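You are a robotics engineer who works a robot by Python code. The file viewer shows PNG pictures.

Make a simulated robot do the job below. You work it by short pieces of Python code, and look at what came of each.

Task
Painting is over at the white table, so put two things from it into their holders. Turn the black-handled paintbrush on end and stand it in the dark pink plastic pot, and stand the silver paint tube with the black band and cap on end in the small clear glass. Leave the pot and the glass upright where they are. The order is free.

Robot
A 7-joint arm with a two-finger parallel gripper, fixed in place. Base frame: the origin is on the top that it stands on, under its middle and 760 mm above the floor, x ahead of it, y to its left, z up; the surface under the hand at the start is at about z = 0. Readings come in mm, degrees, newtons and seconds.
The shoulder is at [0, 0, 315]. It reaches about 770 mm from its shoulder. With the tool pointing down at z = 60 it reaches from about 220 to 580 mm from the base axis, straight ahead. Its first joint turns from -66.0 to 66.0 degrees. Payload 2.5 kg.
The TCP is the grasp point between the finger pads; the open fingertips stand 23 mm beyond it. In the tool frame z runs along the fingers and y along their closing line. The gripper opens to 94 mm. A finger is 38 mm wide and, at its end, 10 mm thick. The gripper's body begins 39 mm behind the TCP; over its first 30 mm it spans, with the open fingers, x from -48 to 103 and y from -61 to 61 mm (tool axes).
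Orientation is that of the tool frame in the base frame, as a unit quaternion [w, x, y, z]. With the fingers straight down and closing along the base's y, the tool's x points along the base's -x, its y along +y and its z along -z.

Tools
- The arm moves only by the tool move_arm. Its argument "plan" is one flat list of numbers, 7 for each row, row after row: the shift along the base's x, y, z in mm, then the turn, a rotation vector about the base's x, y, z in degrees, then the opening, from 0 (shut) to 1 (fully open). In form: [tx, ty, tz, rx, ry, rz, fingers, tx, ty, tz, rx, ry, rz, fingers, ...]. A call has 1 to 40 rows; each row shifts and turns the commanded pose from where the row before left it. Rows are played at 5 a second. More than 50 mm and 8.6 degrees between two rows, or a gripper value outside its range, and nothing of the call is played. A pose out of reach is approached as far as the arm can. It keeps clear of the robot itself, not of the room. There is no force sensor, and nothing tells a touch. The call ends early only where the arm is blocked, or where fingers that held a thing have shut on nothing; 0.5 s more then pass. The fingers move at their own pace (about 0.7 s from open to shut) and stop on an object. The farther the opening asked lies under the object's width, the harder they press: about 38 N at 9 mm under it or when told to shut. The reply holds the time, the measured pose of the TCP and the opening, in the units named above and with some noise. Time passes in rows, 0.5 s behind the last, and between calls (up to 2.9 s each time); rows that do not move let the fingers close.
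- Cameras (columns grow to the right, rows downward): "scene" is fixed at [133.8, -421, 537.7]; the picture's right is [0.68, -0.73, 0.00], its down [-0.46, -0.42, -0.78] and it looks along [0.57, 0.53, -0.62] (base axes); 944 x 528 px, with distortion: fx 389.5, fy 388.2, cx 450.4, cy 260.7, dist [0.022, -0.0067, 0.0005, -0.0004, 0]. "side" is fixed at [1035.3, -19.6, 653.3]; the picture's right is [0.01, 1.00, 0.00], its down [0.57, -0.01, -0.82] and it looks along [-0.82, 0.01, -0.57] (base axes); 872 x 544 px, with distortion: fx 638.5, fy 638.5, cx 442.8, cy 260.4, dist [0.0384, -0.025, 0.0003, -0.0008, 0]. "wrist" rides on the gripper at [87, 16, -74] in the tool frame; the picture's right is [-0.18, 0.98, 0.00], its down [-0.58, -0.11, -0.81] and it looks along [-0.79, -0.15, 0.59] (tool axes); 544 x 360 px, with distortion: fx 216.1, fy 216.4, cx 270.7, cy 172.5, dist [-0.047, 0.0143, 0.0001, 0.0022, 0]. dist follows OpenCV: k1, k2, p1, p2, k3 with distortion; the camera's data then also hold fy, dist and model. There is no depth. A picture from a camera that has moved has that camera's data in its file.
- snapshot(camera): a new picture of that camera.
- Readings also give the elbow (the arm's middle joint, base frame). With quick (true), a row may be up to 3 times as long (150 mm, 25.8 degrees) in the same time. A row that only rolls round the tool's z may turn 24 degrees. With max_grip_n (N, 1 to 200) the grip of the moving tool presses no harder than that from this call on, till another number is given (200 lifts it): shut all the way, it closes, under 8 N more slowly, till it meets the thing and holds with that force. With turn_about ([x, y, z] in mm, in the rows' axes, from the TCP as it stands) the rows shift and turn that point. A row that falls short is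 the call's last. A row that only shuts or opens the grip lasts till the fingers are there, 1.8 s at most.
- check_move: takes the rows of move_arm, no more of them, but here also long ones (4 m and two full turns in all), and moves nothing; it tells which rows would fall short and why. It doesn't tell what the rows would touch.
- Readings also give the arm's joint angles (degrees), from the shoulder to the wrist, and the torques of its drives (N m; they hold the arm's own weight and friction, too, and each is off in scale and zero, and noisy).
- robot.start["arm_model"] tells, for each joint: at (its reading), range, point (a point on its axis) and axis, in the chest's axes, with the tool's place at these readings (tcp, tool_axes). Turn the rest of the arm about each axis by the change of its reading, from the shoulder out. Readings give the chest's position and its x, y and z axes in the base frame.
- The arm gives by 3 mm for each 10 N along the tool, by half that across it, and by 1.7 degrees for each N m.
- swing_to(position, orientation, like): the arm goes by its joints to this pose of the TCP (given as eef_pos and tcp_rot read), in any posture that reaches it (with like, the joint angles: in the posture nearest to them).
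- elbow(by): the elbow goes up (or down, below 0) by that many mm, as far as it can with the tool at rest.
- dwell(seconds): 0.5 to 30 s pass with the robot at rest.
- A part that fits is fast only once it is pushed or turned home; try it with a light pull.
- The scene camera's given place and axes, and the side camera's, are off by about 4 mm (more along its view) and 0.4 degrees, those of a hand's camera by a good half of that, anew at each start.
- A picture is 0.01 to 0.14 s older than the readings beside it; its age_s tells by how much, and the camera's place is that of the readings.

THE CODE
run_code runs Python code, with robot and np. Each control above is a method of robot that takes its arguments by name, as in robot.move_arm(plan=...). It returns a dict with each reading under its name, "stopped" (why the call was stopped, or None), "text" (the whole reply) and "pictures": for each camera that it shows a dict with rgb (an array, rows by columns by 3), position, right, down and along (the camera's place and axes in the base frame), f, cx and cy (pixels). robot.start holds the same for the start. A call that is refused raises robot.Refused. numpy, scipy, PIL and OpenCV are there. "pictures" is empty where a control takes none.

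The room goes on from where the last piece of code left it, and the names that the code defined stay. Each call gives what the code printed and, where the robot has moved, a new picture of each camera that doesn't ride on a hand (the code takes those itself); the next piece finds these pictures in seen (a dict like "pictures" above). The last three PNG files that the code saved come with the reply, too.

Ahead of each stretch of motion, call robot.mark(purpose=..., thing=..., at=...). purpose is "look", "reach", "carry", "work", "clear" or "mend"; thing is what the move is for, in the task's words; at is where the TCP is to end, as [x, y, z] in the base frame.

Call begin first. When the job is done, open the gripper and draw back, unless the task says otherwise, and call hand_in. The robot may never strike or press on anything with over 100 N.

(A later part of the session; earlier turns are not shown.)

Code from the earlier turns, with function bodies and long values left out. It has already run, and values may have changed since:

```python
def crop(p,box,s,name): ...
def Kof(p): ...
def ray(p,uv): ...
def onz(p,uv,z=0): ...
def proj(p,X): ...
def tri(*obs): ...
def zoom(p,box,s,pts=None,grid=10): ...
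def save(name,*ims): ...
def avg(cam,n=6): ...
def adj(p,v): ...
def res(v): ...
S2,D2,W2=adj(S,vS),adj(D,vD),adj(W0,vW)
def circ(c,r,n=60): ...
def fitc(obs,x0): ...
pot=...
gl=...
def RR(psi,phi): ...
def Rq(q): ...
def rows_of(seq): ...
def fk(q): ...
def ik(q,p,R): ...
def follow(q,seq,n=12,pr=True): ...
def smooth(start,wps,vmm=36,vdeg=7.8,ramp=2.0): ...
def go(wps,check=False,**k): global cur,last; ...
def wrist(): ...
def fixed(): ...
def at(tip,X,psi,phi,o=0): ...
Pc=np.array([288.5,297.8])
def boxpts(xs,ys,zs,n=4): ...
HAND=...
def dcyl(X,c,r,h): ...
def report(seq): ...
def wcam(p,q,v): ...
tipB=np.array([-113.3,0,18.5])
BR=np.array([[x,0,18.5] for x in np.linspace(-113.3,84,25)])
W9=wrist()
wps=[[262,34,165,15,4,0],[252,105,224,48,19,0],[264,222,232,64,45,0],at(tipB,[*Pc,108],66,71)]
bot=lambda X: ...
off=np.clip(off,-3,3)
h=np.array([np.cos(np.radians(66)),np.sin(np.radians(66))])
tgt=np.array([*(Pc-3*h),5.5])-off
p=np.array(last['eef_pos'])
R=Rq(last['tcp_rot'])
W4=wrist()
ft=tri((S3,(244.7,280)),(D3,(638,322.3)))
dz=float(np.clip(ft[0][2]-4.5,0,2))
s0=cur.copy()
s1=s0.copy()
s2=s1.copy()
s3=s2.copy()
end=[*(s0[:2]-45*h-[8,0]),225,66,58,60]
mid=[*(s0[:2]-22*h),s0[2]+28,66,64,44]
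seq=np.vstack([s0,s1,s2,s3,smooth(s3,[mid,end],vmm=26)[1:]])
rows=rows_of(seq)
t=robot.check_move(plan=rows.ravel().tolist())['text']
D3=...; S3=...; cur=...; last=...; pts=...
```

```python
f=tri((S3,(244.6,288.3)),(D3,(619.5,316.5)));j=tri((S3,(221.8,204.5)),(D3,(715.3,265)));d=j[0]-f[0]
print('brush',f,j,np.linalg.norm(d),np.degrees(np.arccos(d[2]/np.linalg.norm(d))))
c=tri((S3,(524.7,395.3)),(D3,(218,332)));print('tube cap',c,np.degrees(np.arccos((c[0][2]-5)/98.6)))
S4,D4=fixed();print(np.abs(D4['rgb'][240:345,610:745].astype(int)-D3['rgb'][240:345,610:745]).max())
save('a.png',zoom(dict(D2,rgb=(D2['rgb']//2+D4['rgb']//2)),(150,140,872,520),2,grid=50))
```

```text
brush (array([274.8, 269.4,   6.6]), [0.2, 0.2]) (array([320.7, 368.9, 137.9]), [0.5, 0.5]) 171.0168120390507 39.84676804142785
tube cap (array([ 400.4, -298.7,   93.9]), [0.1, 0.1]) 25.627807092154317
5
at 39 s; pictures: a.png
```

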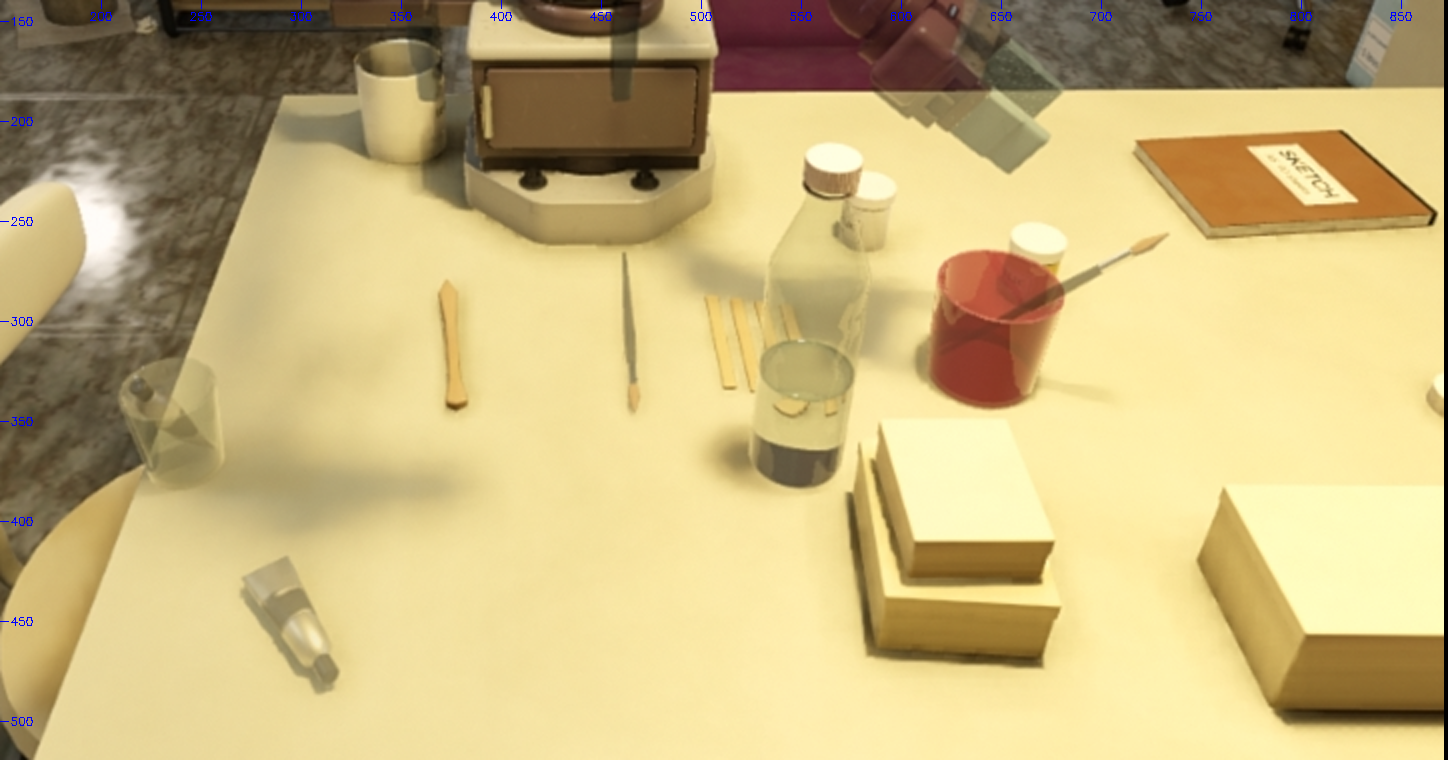

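Request:
hand_in()

```text
Handed in.
```

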